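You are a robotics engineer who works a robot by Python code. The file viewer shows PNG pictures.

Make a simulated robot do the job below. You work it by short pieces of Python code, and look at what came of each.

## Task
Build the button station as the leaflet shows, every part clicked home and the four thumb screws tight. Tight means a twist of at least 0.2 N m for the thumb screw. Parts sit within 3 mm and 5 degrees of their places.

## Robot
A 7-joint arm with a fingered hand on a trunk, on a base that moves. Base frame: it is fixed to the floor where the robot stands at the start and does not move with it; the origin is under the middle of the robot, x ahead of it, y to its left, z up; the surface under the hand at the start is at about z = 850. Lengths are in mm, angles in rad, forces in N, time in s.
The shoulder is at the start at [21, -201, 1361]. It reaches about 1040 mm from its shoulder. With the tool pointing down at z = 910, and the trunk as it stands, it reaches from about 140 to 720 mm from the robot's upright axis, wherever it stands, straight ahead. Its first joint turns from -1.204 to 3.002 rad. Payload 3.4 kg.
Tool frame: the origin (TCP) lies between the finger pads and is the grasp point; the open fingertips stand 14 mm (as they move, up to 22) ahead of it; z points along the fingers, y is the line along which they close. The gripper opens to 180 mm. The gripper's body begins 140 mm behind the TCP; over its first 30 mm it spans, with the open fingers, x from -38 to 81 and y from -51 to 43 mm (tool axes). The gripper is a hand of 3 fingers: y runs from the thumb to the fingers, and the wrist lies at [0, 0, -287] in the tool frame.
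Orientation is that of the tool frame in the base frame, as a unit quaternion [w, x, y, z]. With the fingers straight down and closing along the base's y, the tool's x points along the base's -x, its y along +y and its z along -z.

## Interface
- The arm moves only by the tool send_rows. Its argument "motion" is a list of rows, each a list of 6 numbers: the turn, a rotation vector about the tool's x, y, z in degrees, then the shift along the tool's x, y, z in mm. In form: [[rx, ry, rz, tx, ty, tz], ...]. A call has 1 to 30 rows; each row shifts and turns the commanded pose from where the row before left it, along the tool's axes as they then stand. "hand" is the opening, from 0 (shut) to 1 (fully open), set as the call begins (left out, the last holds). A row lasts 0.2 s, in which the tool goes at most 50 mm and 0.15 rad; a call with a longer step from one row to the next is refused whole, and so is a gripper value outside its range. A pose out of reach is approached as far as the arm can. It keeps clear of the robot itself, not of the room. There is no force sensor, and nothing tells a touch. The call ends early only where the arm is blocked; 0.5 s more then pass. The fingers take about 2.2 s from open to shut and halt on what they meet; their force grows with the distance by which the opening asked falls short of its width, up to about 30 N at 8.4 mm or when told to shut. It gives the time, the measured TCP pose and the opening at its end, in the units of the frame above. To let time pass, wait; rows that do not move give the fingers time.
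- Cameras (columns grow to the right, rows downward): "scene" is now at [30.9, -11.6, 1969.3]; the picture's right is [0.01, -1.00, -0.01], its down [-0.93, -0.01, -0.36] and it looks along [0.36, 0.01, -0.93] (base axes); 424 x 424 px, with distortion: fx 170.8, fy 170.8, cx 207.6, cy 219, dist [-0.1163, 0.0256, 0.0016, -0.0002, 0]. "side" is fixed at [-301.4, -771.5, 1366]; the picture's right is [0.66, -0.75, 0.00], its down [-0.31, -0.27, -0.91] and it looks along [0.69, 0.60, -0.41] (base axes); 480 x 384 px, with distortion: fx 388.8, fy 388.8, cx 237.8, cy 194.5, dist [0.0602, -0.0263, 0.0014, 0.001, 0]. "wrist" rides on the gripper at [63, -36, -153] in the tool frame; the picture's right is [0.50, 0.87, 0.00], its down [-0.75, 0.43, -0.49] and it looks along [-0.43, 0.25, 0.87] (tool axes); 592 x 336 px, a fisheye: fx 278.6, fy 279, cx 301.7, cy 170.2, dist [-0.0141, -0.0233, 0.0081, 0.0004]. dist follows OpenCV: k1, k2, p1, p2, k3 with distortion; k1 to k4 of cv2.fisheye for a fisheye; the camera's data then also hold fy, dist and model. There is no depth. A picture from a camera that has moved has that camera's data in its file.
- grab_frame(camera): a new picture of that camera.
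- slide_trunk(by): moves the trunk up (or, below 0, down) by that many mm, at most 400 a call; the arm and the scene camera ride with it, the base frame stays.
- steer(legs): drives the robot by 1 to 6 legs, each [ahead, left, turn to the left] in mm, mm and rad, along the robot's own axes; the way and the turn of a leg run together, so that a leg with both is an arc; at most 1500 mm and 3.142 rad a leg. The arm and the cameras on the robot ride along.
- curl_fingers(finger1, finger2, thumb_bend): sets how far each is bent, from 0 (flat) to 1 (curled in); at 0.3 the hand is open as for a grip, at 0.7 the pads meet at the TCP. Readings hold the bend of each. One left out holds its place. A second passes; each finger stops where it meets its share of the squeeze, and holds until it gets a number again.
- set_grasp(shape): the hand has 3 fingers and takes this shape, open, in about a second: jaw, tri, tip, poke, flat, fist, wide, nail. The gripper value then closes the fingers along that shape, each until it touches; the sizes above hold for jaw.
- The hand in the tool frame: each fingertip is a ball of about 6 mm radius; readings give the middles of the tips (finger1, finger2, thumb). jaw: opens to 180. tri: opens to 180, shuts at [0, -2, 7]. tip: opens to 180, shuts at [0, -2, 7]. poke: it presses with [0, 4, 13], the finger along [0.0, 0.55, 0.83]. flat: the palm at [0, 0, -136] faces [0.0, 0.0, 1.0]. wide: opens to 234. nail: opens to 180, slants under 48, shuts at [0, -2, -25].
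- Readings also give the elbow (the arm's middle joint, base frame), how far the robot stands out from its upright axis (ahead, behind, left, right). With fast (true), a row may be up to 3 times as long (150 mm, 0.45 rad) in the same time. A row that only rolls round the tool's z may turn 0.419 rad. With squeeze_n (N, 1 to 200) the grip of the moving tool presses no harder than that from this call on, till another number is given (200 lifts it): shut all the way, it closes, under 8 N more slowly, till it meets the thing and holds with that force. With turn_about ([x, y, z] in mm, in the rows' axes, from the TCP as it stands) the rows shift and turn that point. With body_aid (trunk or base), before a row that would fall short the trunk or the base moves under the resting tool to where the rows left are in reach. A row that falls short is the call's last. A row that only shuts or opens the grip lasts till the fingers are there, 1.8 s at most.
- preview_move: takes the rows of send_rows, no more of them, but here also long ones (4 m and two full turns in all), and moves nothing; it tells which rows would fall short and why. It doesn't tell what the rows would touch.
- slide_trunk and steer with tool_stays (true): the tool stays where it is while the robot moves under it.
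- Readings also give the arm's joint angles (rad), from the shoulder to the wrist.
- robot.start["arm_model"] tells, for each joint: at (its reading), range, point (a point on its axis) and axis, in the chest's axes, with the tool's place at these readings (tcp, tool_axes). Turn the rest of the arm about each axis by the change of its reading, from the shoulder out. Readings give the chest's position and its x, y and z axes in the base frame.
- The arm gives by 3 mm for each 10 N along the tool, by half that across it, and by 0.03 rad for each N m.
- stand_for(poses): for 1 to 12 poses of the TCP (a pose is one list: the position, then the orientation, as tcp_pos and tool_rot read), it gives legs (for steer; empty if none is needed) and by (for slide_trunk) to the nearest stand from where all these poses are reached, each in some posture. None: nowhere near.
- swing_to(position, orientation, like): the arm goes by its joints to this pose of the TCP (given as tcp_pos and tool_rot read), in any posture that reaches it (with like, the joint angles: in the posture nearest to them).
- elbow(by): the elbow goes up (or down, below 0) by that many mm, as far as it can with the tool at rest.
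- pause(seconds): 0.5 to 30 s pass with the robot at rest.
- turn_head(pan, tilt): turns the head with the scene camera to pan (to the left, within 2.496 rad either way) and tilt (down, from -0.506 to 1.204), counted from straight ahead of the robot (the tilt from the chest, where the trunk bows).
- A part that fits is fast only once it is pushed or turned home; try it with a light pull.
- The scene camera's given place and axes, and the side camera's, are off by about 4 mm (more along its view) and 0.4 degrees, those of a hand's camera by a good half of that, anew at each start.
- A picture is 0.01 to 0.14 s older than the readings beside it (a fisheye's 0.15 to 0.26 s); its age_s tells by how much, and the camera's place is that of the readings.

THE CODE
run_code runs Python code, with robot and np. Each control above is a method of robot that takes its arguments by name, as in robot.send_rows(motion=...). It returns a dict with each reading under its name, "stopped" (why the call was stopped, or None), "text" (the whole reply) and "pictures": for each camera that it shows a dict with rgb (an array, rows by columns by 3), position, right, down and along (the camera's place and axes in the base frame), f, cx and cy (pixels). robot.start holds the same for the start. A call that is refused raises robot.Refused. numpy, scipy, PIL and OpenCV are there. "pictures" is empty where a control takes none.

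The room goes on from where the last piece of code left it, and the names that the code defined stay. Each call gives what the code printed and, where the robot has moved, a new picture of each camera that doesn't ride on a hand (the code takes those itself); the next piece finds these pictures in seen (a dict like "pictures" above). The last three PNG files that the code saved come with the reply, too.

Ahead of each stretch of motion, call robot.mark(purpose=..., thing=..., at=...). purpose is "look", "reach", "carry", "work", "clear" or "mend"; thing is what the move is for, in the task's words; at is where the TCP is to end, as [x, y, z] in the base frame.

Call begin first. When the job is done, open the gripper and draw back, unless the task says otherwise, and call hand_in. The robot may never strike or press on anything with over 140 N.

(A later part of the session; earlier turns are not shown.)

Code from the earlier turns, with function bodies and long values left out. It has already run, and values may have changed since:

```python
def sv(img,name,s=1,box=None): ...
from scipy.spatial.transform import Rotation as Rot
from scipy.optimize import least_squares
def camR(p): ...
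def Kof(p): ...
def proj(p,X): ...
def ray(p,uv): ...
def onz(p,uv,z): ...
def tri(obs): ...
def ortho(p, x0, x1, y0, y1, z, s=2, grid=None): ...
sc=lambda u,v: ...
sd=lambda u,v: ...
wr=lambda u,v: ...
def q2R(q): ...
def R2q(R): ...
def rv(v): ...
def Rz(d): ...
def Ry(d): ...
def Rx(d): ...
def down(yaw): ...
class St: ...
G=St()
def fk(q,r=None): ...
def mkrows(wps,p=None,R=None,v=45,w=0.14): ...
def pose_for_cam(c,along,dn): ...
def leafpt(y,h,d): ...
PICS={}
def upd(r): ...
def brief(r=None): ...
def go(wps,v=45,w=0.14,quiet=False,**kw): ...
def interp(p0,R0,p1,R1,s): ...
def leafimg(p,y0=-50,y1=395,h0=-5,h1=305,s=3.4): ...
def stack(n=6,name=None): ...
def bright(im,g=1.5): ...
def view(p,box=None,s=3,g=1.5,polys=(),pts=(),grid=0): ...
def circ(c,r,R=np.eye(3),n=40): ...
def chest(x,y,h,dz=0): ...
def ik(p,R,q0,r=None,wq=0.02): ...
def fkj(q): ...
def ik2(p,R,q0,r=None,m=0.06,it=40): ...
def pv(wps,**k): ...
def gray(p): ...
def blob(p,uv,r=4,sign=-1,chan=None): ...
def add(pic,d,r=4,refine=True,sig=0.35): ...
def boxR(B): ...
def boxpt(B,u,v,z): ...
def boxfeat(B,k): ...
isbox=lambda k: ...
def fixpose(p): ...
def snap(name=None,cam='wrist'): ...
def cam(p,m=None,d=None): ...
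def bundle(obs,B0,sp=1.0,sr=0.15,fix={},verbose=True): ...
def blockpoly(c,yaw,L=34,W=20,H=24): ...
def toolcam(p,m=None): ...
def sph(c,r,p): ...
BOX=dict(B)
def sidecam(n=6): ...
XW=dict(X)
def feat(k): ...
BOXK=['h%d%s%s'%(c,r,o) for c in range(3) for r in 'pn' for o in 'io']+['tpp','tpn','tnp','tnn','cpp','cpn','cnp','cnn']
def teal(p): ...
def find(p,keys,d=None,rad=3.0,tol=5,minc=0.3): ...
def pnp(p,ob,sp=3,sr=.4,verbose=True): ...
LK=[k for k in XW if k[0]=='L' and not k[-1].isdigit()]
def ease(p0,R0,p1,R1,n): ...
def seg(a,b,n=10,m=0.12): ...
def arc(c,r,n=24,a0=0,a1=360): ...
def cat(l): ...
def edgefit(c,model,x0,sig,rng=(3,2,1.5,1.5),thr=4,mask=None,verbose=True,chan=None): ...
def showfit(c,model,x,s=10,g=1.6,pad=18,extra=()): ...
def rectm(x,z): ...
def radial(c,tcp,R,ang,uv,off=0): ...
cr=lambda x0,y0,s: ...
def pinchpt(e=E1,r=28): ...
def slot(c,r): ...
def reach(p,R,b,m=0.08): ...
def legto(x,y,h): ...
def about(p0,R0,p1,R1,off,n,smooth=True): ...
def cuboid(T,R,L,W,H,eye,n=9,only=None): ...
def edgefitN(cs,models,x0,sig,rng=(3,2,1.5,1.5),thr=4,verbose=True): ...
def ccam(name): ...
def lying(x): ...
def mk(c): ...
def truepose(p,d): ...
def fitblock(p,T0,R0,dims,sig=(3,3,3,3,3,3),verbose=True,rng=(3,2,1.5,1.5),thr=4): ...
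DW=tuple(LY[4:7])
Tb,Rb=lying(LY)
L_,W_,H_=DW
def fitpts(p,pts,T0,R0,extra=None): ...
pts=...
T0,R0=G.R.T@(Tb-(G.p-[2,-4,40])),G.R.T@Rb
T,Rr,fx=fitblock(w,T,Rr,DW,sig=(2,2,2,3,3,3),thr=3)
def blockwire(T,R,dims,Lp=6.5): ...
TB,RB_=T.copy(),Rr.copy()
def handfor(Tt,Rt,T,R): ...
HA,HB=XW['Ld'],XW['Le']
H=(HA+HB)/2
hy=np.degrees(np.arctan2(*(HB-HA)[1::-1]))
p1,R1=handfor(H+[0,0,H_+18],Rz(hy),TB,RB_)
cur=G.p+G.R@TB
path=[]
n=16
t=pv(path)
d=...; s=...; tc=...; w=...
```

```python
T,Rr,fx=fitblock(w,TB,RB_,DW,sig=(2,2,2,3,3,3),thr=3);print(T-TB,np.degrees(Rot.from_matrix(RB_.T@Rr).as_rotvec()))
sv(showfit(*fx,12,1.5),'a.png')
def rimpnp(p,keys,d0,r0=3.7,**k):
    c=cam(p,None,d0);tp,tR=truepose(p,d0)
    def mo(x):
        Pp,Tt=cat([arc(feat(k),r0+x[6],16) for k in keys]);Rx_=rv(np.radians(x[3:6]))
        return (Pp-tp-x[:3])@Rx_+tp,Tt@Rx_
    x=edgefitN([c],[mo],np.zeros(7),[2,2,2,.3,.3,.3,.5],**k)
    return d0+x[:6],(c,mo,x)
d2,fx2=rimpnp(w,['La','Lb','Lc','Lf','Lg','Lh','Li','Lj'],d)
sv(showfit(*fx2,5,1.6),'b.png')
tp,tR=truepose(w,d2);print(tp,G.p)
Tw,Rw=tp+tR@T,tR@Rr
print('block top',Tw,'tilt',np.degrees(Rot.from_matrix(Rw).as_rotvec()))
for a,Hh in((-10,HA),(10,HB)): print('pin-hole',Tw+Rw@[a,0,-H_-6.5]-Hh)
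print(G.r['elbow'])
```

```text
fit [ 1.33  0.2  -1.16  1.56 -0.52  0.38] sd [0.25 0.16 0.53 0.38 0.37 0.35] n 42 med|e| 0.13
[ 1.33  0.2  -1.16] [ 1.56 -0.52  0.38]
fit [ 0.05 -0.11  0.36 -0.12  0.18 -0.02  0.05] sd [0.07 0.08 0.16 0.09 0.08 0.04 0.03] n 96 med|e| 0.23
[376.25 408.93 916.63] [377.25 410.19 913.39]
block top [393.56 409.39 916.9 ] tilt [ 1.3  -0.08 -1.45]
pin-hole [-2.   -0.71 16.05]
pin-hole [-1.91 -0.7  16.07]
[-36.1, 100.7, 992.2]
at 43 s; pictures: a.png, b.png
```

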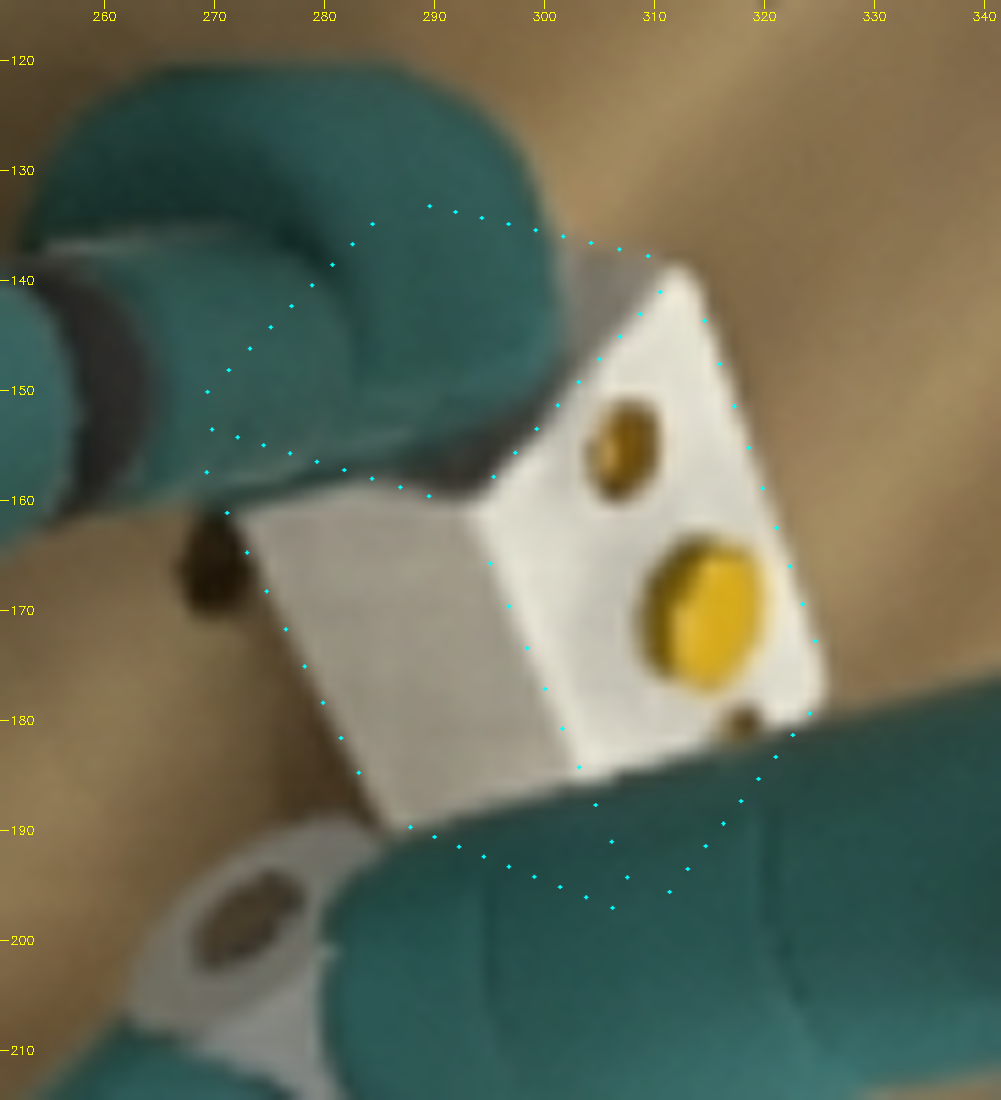

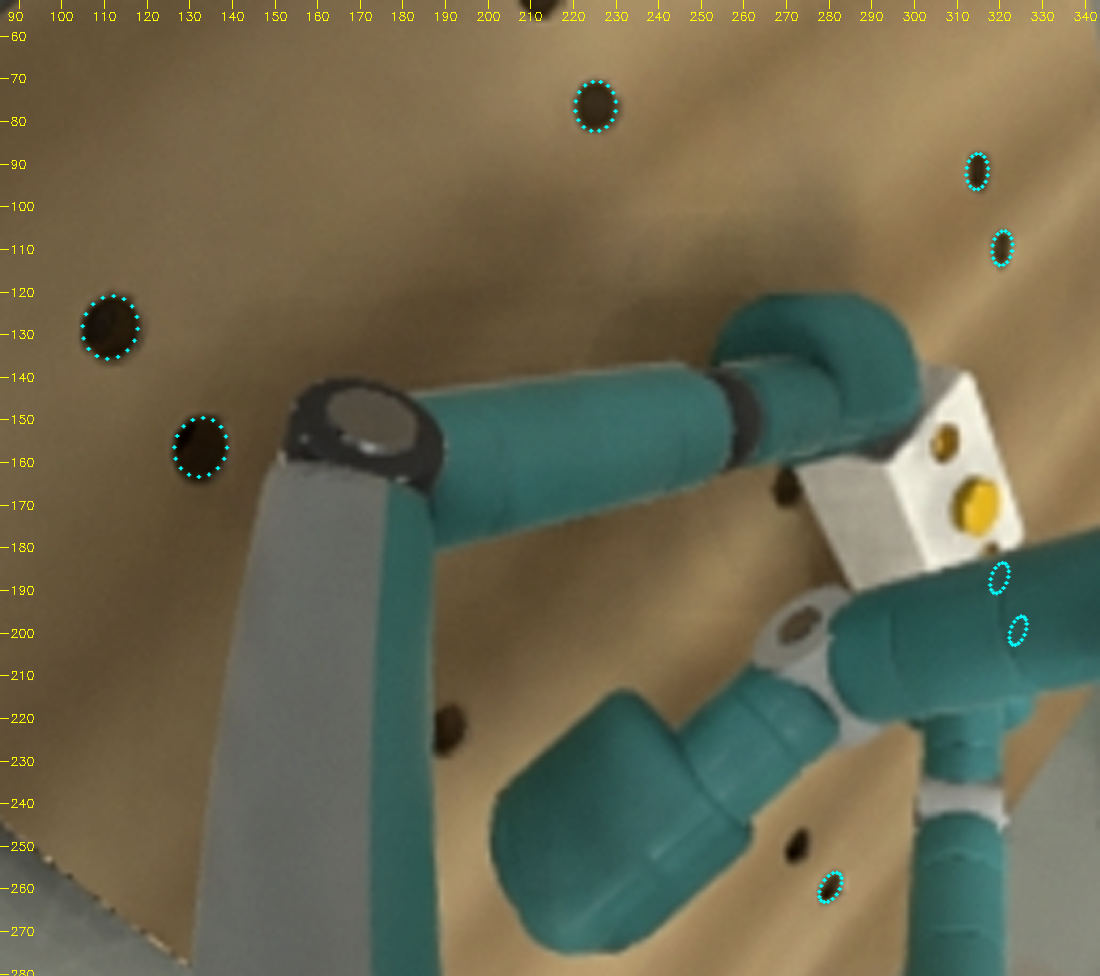

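```python
TB,RB_=T.copy(),Rr.copy()
dl=np.array([1.95,0.7,0])
go([(G.p+dl+[0,0,-5],G.R)]+ease(G.p+dl+[0,0,-3],G.R,G.p+dl+[0,0,-19.5],G.R,6)[2:]);print(G.r['fingertips'])
w=stack(3,'w2_m13');tc=toolcam(w)
T,Rr,fx=fitblock(w,TB,RB_,DW,sig=(2,2,2,3,3,3),thr=3);print(T-TB,np.degrees(Rot.from_matrix(RB_.T@Rr).as_rotvec()))
ob=find(w,LK,tol=8,rad=4.5);d=pnp(w,ob)
d2,fx2=rimpnp(w,list(ob),d)
tp,tR=truepose(w,d2);print(tp,G.p)
Tw,Rw=tp+tR@T,tR@Rr
print('block top',Tw,'tilt',np.degrees(Rot.from_matrix(Rw).as_rotvec()))
for a,Hh in((-10,HA),(10,HB)): print('pin-hole',Tw+Rw@[a,0,-H_-6.5]-Hh)
sv(showfit(*fx,12,1.5),'a.png')
s=sidecam();sv(view(s,(90,140,150,190),20,1.5,blockwire(Tw,Rw,DW)),'b.png')
```

```text
t 44.3 stop None tcp [380.2 411.  895.3] err [1.   0.11 1.41] rot err deg [ 0.26 -0.01 -0.25] w 69.3 q [-0.36  0.18 -0.09  2.37  0.76 -1.31 -0.11]
[[-38.0, -21.0, -69.7], [-27.8, 24.0, 12.6], [-0.2, -6.8, 4.6]]
fit [-0.18  0.32  0.04  0.41  0.89  0.22] sd [0.24 0.16 0.52 0.37 0.41 0.36] n 44 med|e| 0.14
[-0.18  0.32  0.04] [0.41 0.89 0.22]
pnp d [-1.91 -1.12  1.35 -0.04  0.28  0.05] sd [0.21 0.15 0.38 0.26 0.31 0.1 ] n 5 med 0.2 []
fit [ 0.32 -0.1  -0.28  0.18  0.47 -0.02  0.16] sd [0.16 0.09 0.28 0.22 0.24 0.06 0.03] n 79 med|e| 0.26
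[378.66 409.52 896.97] [379.2  410.89 893.89]
block top [396.33 410.01 897.29] tilt [ 2.27  1.02 -1.16]
pin-hole [ 0.22  0.35 -3.35]
pin-hole [ 0.31  0.46 -3.71]
at 44 s; pictures: scene, side, a.png, b.png
```

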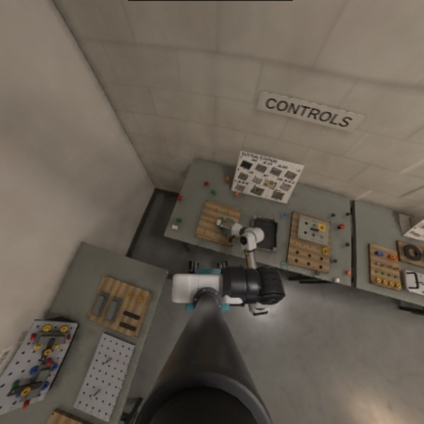

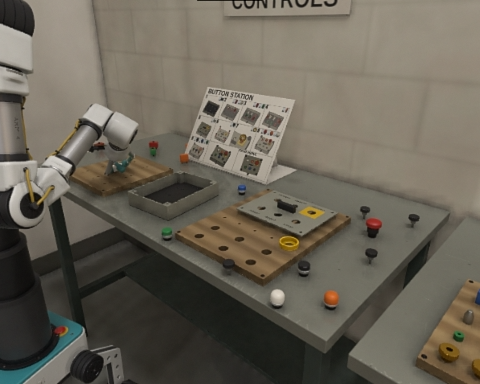

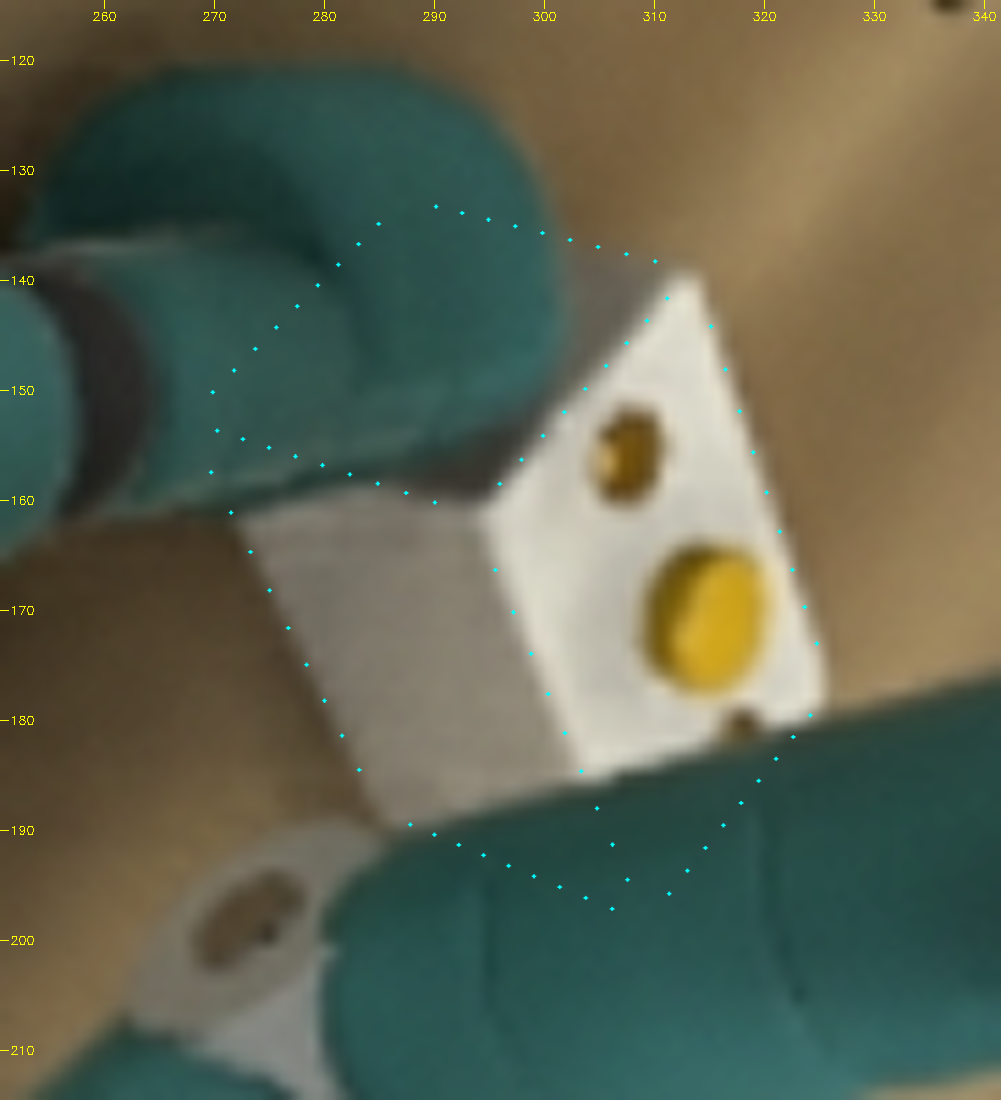

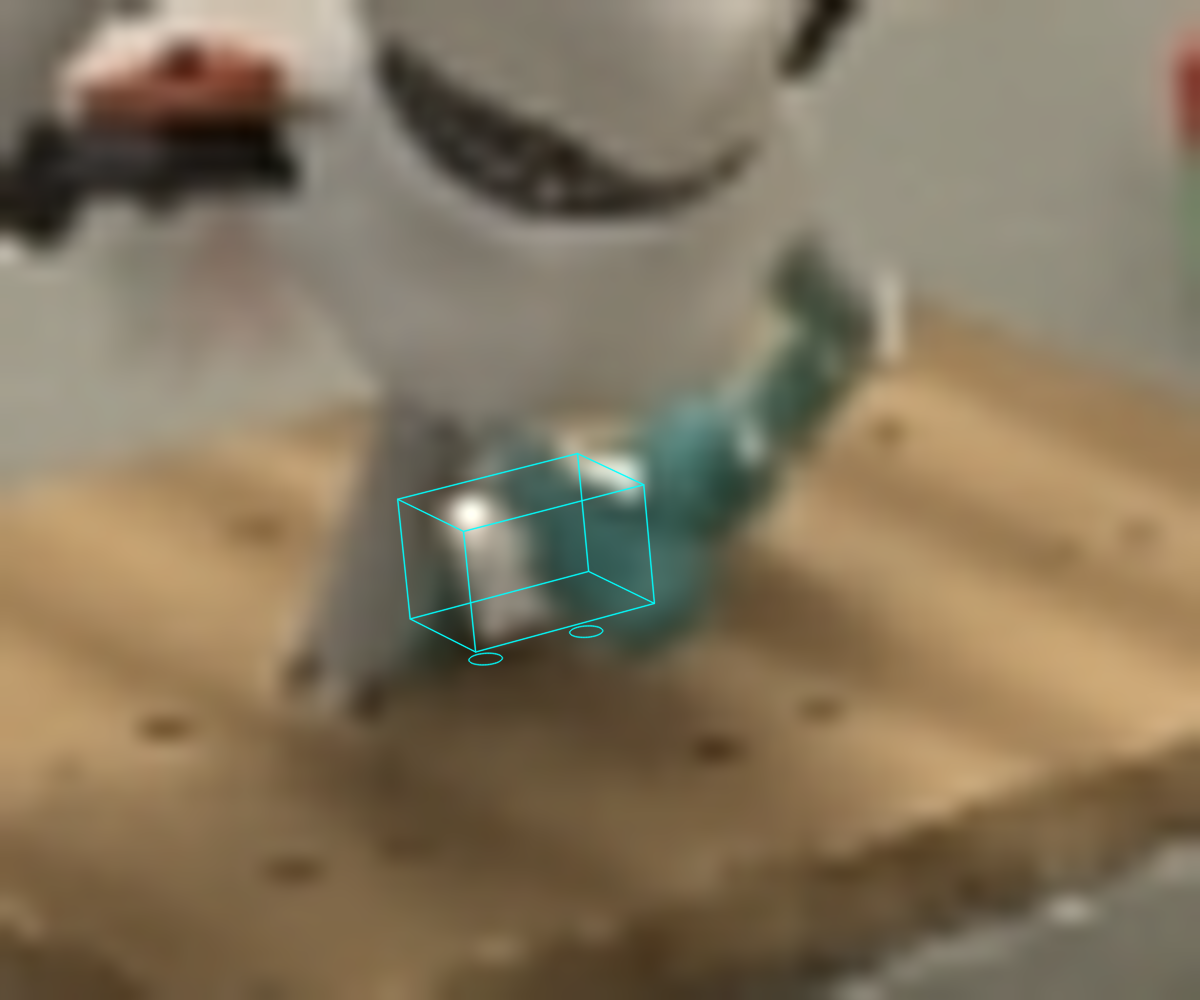

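```python
go([(G.p+[-.2,-.2,-2],G.R)])
r=robot.curl_fingers(finger2=0.52,thumb_bend=0.655);upd(r);brief();print(r['fingertips'],r['bend'])
w=stack(2,'w2_m14');tc=toolcam(w)
sv(view(tc,(220,90,370,230),7,1.6,[sph(t,6,tc) for t in w['tips']],grid=10),'a.png')
T,Rr,fx=fitblock(w,TB,RB_,DW,sig=(3,3,3,5,5,5),thr=3,rng=(5,3,2,1.5))
for t in w['tips'][1:]: print('tip in block',Rr.T@(t-T))
Tw,Rw=G.p+[-.5,-1.4,3]+G.R@T,G.R@Rr;print(Tw,np.degrees(Rot.from_matrix(Rw).as_rotvec()))
sv(showfit(*fx,10,1.5),'b.png')
```

```text
t 44.9 stop None tcp [378.7 408.9 893. ] err [-0.3  -1.79  1.11] rot err deg [ 0.26 -0.01 -0.25] w 69.3 q [-0.36  0.18 -0.09  2.37  0.76 -1.31 -0.11]
t 46.1 stop None tcp [379.8 408.6 892.9] err [ 0.8  -2.09  1.01] rot err deg [ 0.26 -0.01 -0.25] w 70.7 q [-0.36  0.18 -0.09  2.37  0.76 -1.31 -0.11]
[[-38.0, -21.0, -69.7], [-40.2, 24.4, 8.0], [-0.3, -17.8, 6.3]] [1.0, 0.52, 0.65]
fit [-0.67 -0.31  1.37 -0.35 -0.12  1.73] sd [0.21 0.13 0.47 0.37 0.3  0.35] n 55 med|e| 0.17
tip in block [ 27.55 -13.01  -6.94]
tip in block [-29.    -1.71 -14.06]
[396.36 410.38 893.95] [ 1.19 -0.68  0.63]
at 46 s; pictures: scene, side, a.png, b.png
```

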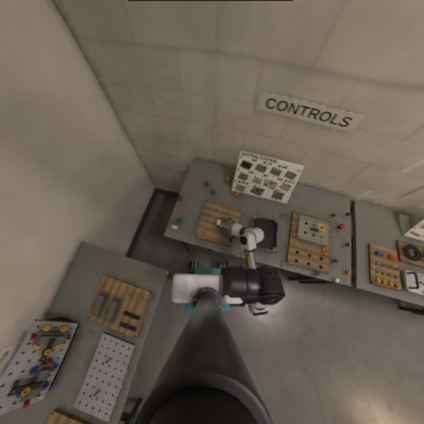

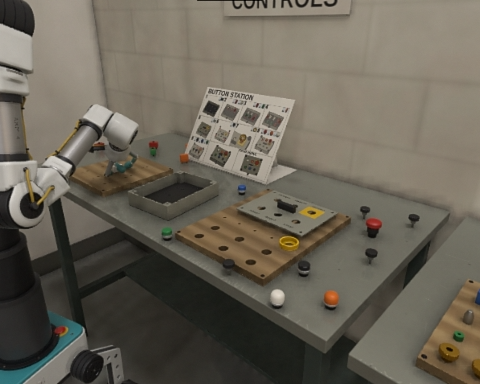

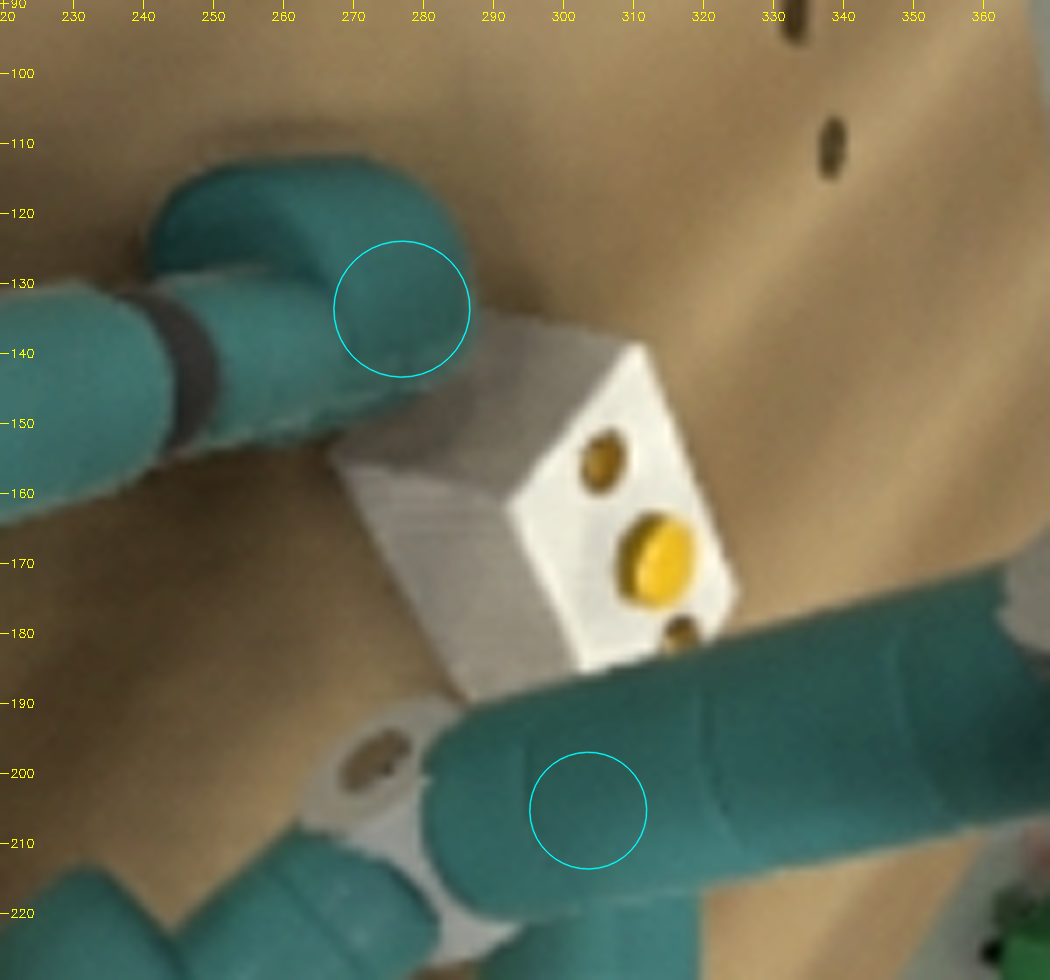

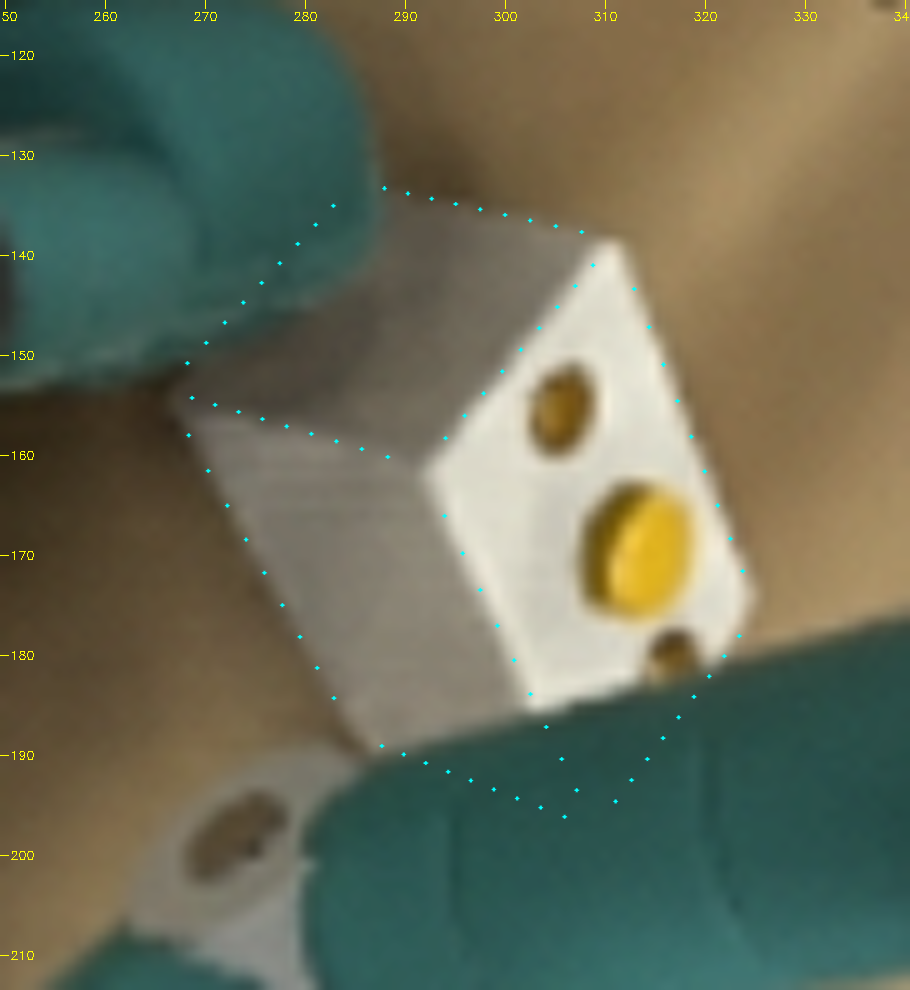

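```python
BW=np.array([H[0],H[1],894.3]);gy=4.8
Rg=down(hy-90);pg=BW-Rg@[0,gy,0]
up=G.p+[0,-4,42]
path=ease(G.p,G.R,up,G.R,4)[:-1]+[(up,G.R)]
p2=pg+[0,0,52]
path2=ease(up,G.R,p2,Rg,14)
pv(path+path2)
robot.mark(purpose='reach',thing='white lamp block',at=pg.tolist())
go(path)
go(path2,hand=33/180);print(G.r['fingertips'],G.r['elbow'],G.r['shape'])
w=stack(3,'w2_r1');tc=toolcam(w)
sv(view(tc,None,2.5,1.6,[sph(t,6,tc) for t in w['tips']],grid=20),'a.png')
```

```text
18 every row is in reach
fingertips at the last pose, as now bent (base frame): [[369.0, 374.0, 1016.0], [415.0, 371.0, 939.0], [375.0, 412.0, 940.0]]
t 47.3 stop None tcp [380.8 405.7 934.3] err [ 1.8  -0.99  0.41] rot err deg [ 0.12  0.03 -0.19] w 70.7 q [-0.33  0.2  -0.07  2.46  0.77 -1.4  -0.03]
t 50.9 stop None tcp [393.9 411.2 945.9] err [ 3.13  0.32 -0.4 ] rot err deg [ 0.41  0.08 -0.14] w 33.7 q [ 0.69  0.53 -1.02  2.26  0.96 -2.    1.64]
[[18.6, 12.0, 7.2], [-19.3, 11.2, 7.3], [0.1, -22.4, 7.6]] [312.0, 77.3, 1103.3] jaw
at 51 s; pictures: scene, side, a.png
```

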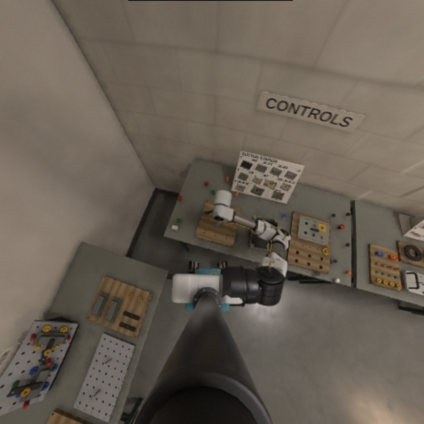

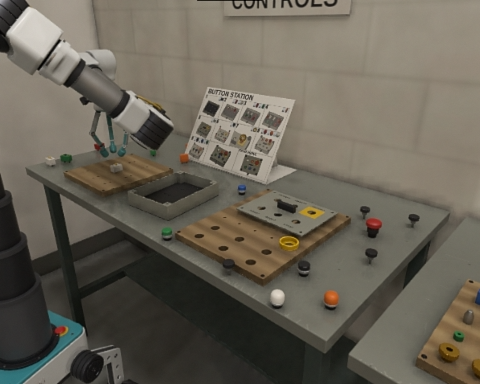

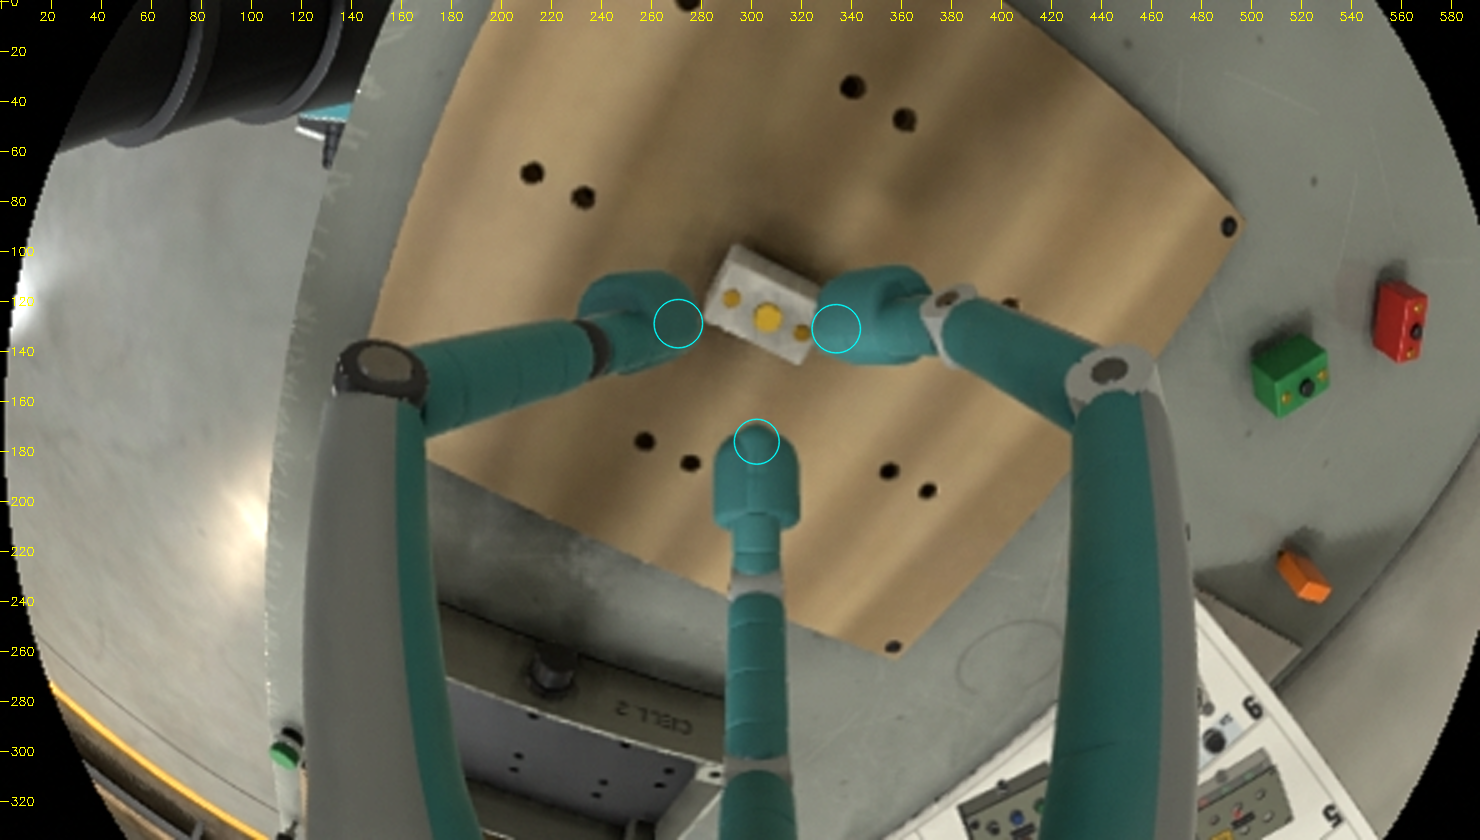

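```python
def fitstand(c,T0,yaw0,dims,sig=(3,3,1,5),rng=(4,3,2,1.5),thr=3,verbose=True):
    T0=np.array(T0,float);keys=cuboid(T0,Rz(yaw0),*dims,c['position'])[1]
    mo=lambda x:cuboid(x[:3],Rz(x[3]),*dims,c['position'],only=keys)[0]
    x=edgefitN([c],[mo],np.r_[T0,yaw0],sig,rng=rng,thr=thr,verbose=verbose)
    return x[:3],x[3],(c,mo,x)
ob=find(w,BOXK+LK,tol=8,rad=4);d=pnp(w,ob);tp,tR=truepose(w,d);print('true tcp',tp,'cmd',G.p,np.degrees(Rot.from_matrix(tR@G.R.T).as_rotvec()))
c=cam(w,None,d)
Tw,yw,fx=fitstand(c,BW,hy,DW,sig=(3,3,3,5))
sv(showfit(*fx,12,1.5),'a.png')
Rg=down(yw-90);tgt=np.r_[Tw[:2],894.3]-Rg@[0,gy,0]+[0,0,-6.5+7.3]
dl=tgt-tp;print(dl)
go(ease(G.p,G.R,G.p+dl*[1,1,0]+[0,0,dl[2]+16],Rg,4))
w=stack(3,'w2_r2');ob=find(w,BOXK+LK,tol=8,rad=4);d=pnp(w,ob);tp,tR=truepose(w,d);print('true tcp',tp,'cmd',G.p,'left',tgt-tp,np.degrees(Rot.from_matrix(tR@G.R.T).as_rotvec()))
Tw,yw,fx=fitstand(cam(w,None,d),BW,hy,DW,sig=(3,3,3,5));print('block in tool',tR.T@(Tw-tp))
sv(showfit(*fx,10,1.5,pad=30,extra=[sph(tp+tR@t,6,fx[0]) for t in w['tips']]),'b.png')
```

```text
pnp d [-1.9  -0.9   2.52 -0.06 -0.16 -0.11] sd [0.29 0.17 0.51 0.08 0.19 0.03] n 15 med 0.22 [('h1po', [-1.8, 2.5]), ('Ld', [2.9, -8.6]), ('Le', [7.6, -1.2])]
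true tcp [391.7  411.35 947.47] cmd [390.77 410.88 946.3 ] [ 0.25 -0.14 -0.22]
fit [396.27 410.53 894.63   2.06] sd [0.15 0.37 1.28 0.54] n 59 med|e| 0.26
[ -0.23  -1.   -52.37]
t 52.2 stop None tcp [392.2 410.6 909.3] err [ 1.66  0.72 -0.63] rot err deg [ 0.08  0.08 -0.44] w 33.7 q [ 0.8   0.62 -1.24  2.22  0.98 -1.8   1.64]
pnp d [-2.2  -0.85  4.12  0.78 -0.68 -0.1 ] sd [0.27 0.17 0.37 0.13 0.27 0.06] n 10 med 1.86 [('h1po', [-2.5, 2.8]), ('h1no', [-1.3, 3.1]), ('tpp', [3.1, -2.6]), ('cnn', [6.9, 6.1]), ('Le', [8.7, -3.6])]
true tcp [390.17 409.12 914.09] cmd [390.54 409.88 909.93] left [  1.31   1.23 -18.99] [ 0.79 -0.64 -0.56]
fit [396.26 409.69 894.27   1.23] sd [0.11 0.2  0.48 0.31] n 60 med|e| 0.19
block in tool [ 0.14  5.88 19.89]
at 52 s; pictures: scene, side, a.png, b.png
```

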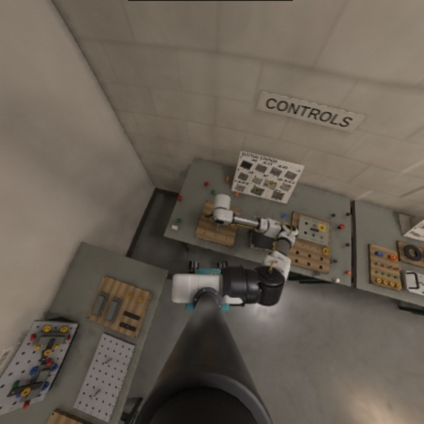

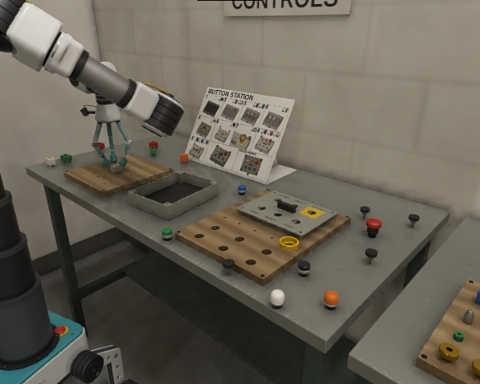

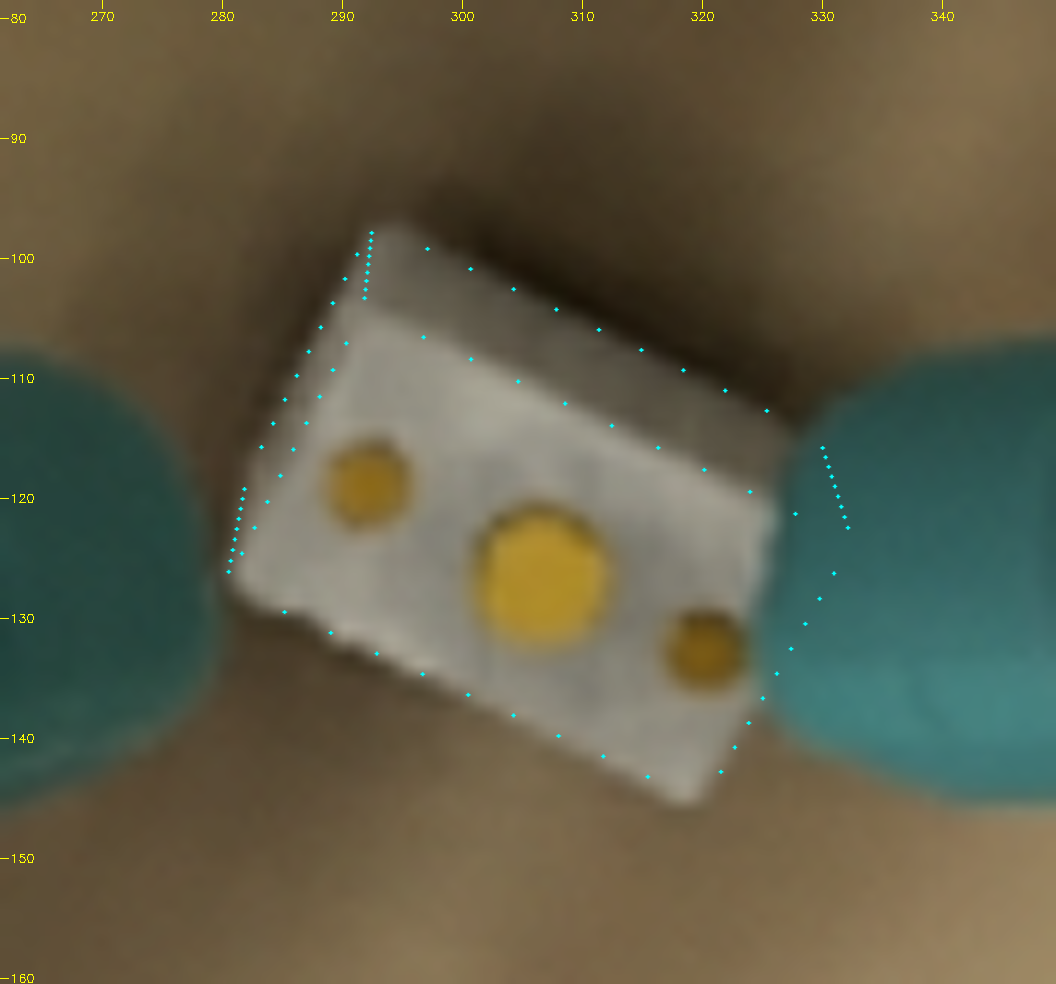

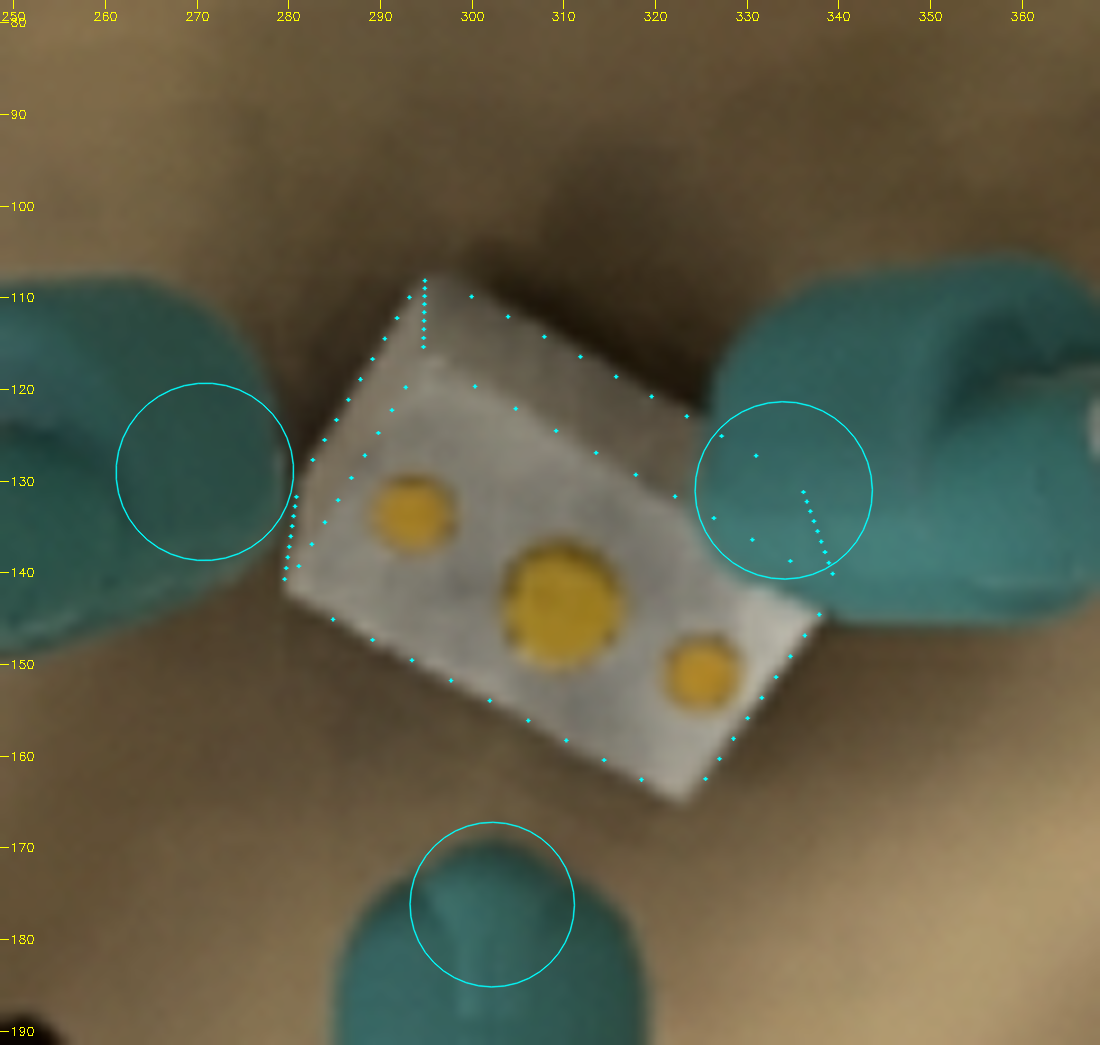

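```python
FILLED=set(['Ld','Le'])
def visible(k,eye):
    if k in FILLED or k[:-1] in FILLED: return False
    if k[0] in 'ht' and isbox(k):
        Xk=feat(k);s=(BOX['zt']-Xk[2])/(eye[2]-Xk[2]);q=boxR(BOX).T@(Xk+(eye-Xk)*s-[BOX['x'],BOX['y'],0])
        if abs(q[0])>101 or abs(q[1])>76.5 or (abs(q[0])>85 and abs(q[1])>61): return False
    return True
def locate(p,keys=None,sp=3,sr=.25,verbose=True,d0=None):
    keys=[k for k in (keys or BOXK+LK) if visible(k,p['position'])]
    d=np.array([-1,-.5,2,0,0,0.]) if d0 is None else d0
    for it in range(3):
        ob=find(p,keys,d=d,tol=(6,2.5,1.5)[it],rad=3.8)
        ks=list(ob)
        if len(ks)<2: print('too few',ks);return d
        Xs=np.array([feat(k) for k in ks]);U=np.array([ob[k] for k in ks])
        if it==0:
            e=U-proj(cam(p,None,d),Xs);keep=np.linalg.norm(e-np.median(e,0),axis=1)<3.0;Xs,U=Xs[keep],U[keep];ks=[k for k,a in zip(ks,keep) if a]
        f=lambda d:np.r_[((proj(cam(p,None,d),Xs)-U)/.2).ravel(),d[:3]/sp,d[3:5]/sr,d[5]/1.]
        s=least_squares(f,d,loss='cauchy',f_scale=2);d=s.x
    e=proj(cam(p,None,d),Xs)-U
    if verbose:print('loc d',d,'sd',np.sqrt(np.diag(np.linalg.inv(s.jac.T@s.jac))),'n',len(ks),'med',np.median(np.linalg.norm(e,axis=1)).round(2),[(k,a.round(1).tolist()) for k,a in zip(ks,e) if np.linalg.norm(a)>.8])
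    return d
def screws(c,T,R,col,sp=12.5):
    a=c['rgb'].astype(float)
    ch={'white':(a[...,0]-a[...,2])/(a.sum(2)+10),'red':(a[...,1]-a[...,2])/(a.sum(2)+10),'green':(a[...,0]-a[...,2])/(a.sum(2)+10)}[col]*300+50
    out=[]
    for s in(-1,1):
        X=T+R@[s*sp,0,.4];uv=proj(c,X)[0];r=3.0*c['f']/np.linalg.norm(X-c['position'])+1.0
        out.append(blob(c,uv,r,+1,ch)[0])
    return np.array(out)
for n,zt in(('w2_hover',881.6),('w2_r1',894.3),('w2_r2',894.3)):
    p=PICS[n];d=locate(p);c=cam(p,None,d)
    T0,y0=((343,258.8,881.6),39) if n=='w2_hover' else ((396.2,410,894.3),1.2)
    s_=onz(c,screws(c,np.array(T0),Rz(y0),'white'),zt+.4);tp,tR=truepose(p,d)
    print(n,tp,s_.mean(0),np.linalg.norm(s_[1]-s_[0]),np.degrees(np.arctan2(*(s_[1]-s_[0])[1::-1])));fitstand(c,np.r_[T0[:2],zt],y0,DW,sig=(3,3,.01,5))
```

```text
loc d [-1.04  0.06  0.05  0.02 -0.04 -0.18] sd [0.18 0.18 0.19 0.05 0.1  0.03] n 19 med 0.1 []
w2_hover [349.91 258.03 968.16] [343.06 258.94 882.  ] 25.01592211536708 39.30597258511288
fit [342.55 258.98 881.6   40.76] sd [0.07 0.07 0.01 0.38] n 81 med|e| 0.25
loc d [-1.88 -0.98  2.78 -0.03 -0.12 -0.11] sd [0.24 0.14 0.38 0.06 0.15 0.03] n 10 med 0.15 []
w2_r1 [391.72 411.27 947.72] [396.52 409.99 894.7 ] 24.95710358126971 0.6576673183688888
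fit [396.3  410.32 894.3    2.21] sd [0.07 0.07 0.01 0.47] n 59 med|e| 0.29
loc d [-1.79 -0.01  4.44 -0.24 -0.22 -0.24] sd [0.16 0.11 0.28 0.05 0.14 0.03] n 9 med 0.16 []
w2_r2 [390.58 409.96 914.41] [396.67 409.82 894.7 ] 25.104361310740334 0.17333645233300052
fit [396.46 410.03 894.3    1.  ] sd [0.05 0.07 0.01 0.3 ] n 61 med|e| 0.22
at 52 s; pictures: none, as the robot has not moved
```

```python
def hold(n=1,**kw):
    r=robot.send_rows(motion=[[0]*6]*n,**kw);upd(r);return r
def tips(): print('t',G.r['time_s'],'w',G.r['gripper_width'],'tips',G.r['fingertips'])
go(ease(G.p,G.R,G.p+[1.2,-.1,-18.5],down(0.6-90),4))
hold(1,hand=0,squeeze_n=7);tips()
w=stack(2,'w2_r3');tc=toolcam(w)
sv(view(tc,(240,90,370,200),8,1.6,[sph(t,6,tc) for t in w['tips']],grid=10),'a.png')
```

```text
t 53.3 stop None tcp [393.8 408.9 891.4] err [ 2.06 -0.88 -0.03] rot err deg [-0.08  0.08 -0.11] w 33.7 q [ 0.78  0.61 -1.26  2.19  0.94 -1.77  1.64]
t 54.8 w 25.1 tips [[15.8, 9.4, 6.5], [-15.4, 6.9, 6.4], [0.1, -16.5, 6.2]]
at 55 s; pictures: scene, side, a.png
```

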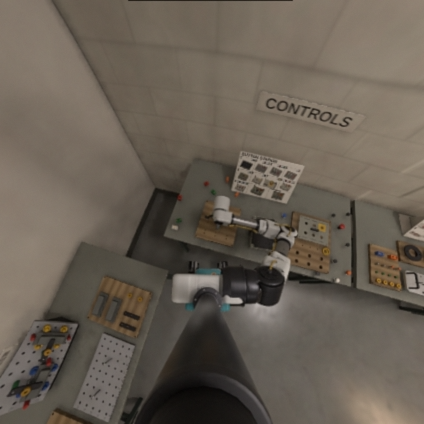

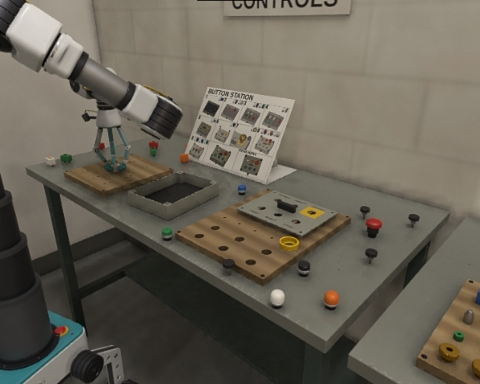

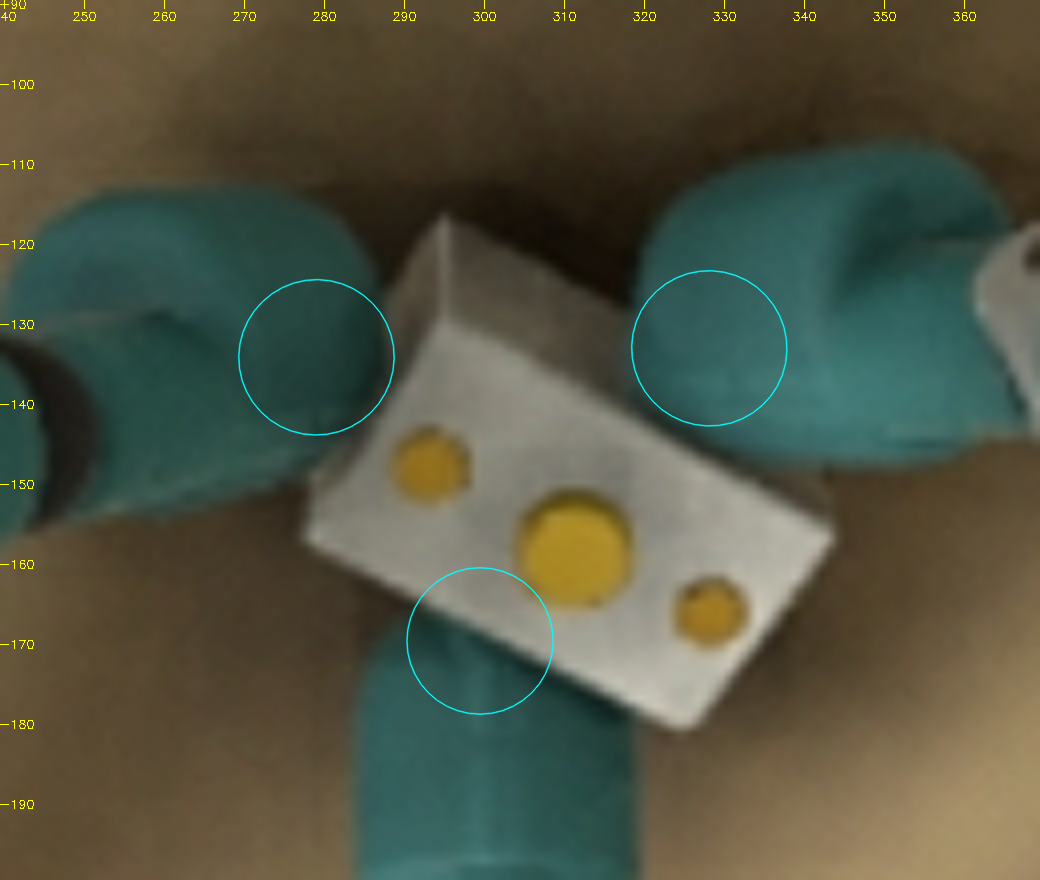

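```python
RBT=np.array([[0,1,0],[1,0,0],[0,0,-1.]]).T  # block x along tool y, block z = -tool z
def inhand(p,T0,R0,dims,col,sig=(2,2,2,3,3,3),thr=2.5,rng=(3,2,1.5,1.5)):
    """edges plus screws, in the tool frame"""
    T,R,fx=fitblock(p,T0,R0,dims,sig=sig,thr=thr,rng=rng)
    if col:
        tc=fx[0];u=screws(tc,T,R,col);r_=ray(tc,u);n=R[:,2]
        pts=tc['position']+r_*(((T+.4*n-tc['position'])@n)/(r_@n))[:,None];k=25/np.linalg.norm(pts[1]-pts[0])
        Ts=tc['position']+(pts.mean(0)-tc['position'])*k-.4*n;dv=R.T@(pts[1]-pts[0])
        print('screws: scale',round(k,4),'T',Ts,'yaw',np.degrees(np.arctan2(dv[1],dv[0])).round(2))
    print('T',T,'rot',np.degrees(Rot.from_matrix(RBT.T@R).as_rotvec()),'pins mid',T+R@[0,0,-dims[2]-6.5])
    return T,R,fx
T,Rr,fx=inhand(w,np.array([0,5.5,0.5]),RBT,DW,'white')
robot.mark(purpose='carry',thing='white lamp block',at=(slot(2,-1)+[0,5,23]).tolist())
go(ease(G.p,G.R,G.p+[0,0,45],G.R,5),hand=0,squeeze_n=20);tips()
w=stack(3,'w2_r4');T,Rr,fx=inhand(w,T,Rr,DW,'white')
sv(showfit(*fx,10,1.5,pad=30,extra=[sph(t,6,fx[0]) for t in w['tips']]),'a.png')
```

```text
fit [-0.22  1.04 -1.52  1.23  2.37  0.02] sd [0.17 0.13 0.38 0.42 0.39 0.29] n 57 med|e| 0.24
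screws: scale 0.9896 T [ 0.15  6.19 -2.59] yaw -1.12
T [-0.22  6.54 -1.02] rot [1.23 2.37 0.02] pins mid [ 0.4   5.34 27.97]
t 56.4 stop None tcp [392.4 410.8 935.8] err [ 0.66  1.02 -0.63] rot err deg [-0.08  0.08 -0.11] w 21.8 q [ 0.92  0.64 -1.29  2.26  1.07 -1.78  1.72]
t 56.4 w 21.8 tips [[13.6, 7.2, 6.1], [-13.2, 2.6, 5.5], [-0.1, -7.3, 2.9]]
fit [-1.   -0.65  0.01 -0.56  8.13 -4.15] sd [0.54 0.35 1.51 0.55 2.38 0.57] n 23 med|e| 0.24
screws: scale 1.5897 T [-41.67  39.72  90.12] yaw 5.87
T [-1.22  5.89 -1.01] rot [ 0.58 10.54 -4.04] pins mid [-0.75  0.59 27.52]
at 56 s; pictures: scene, side, a.png
```

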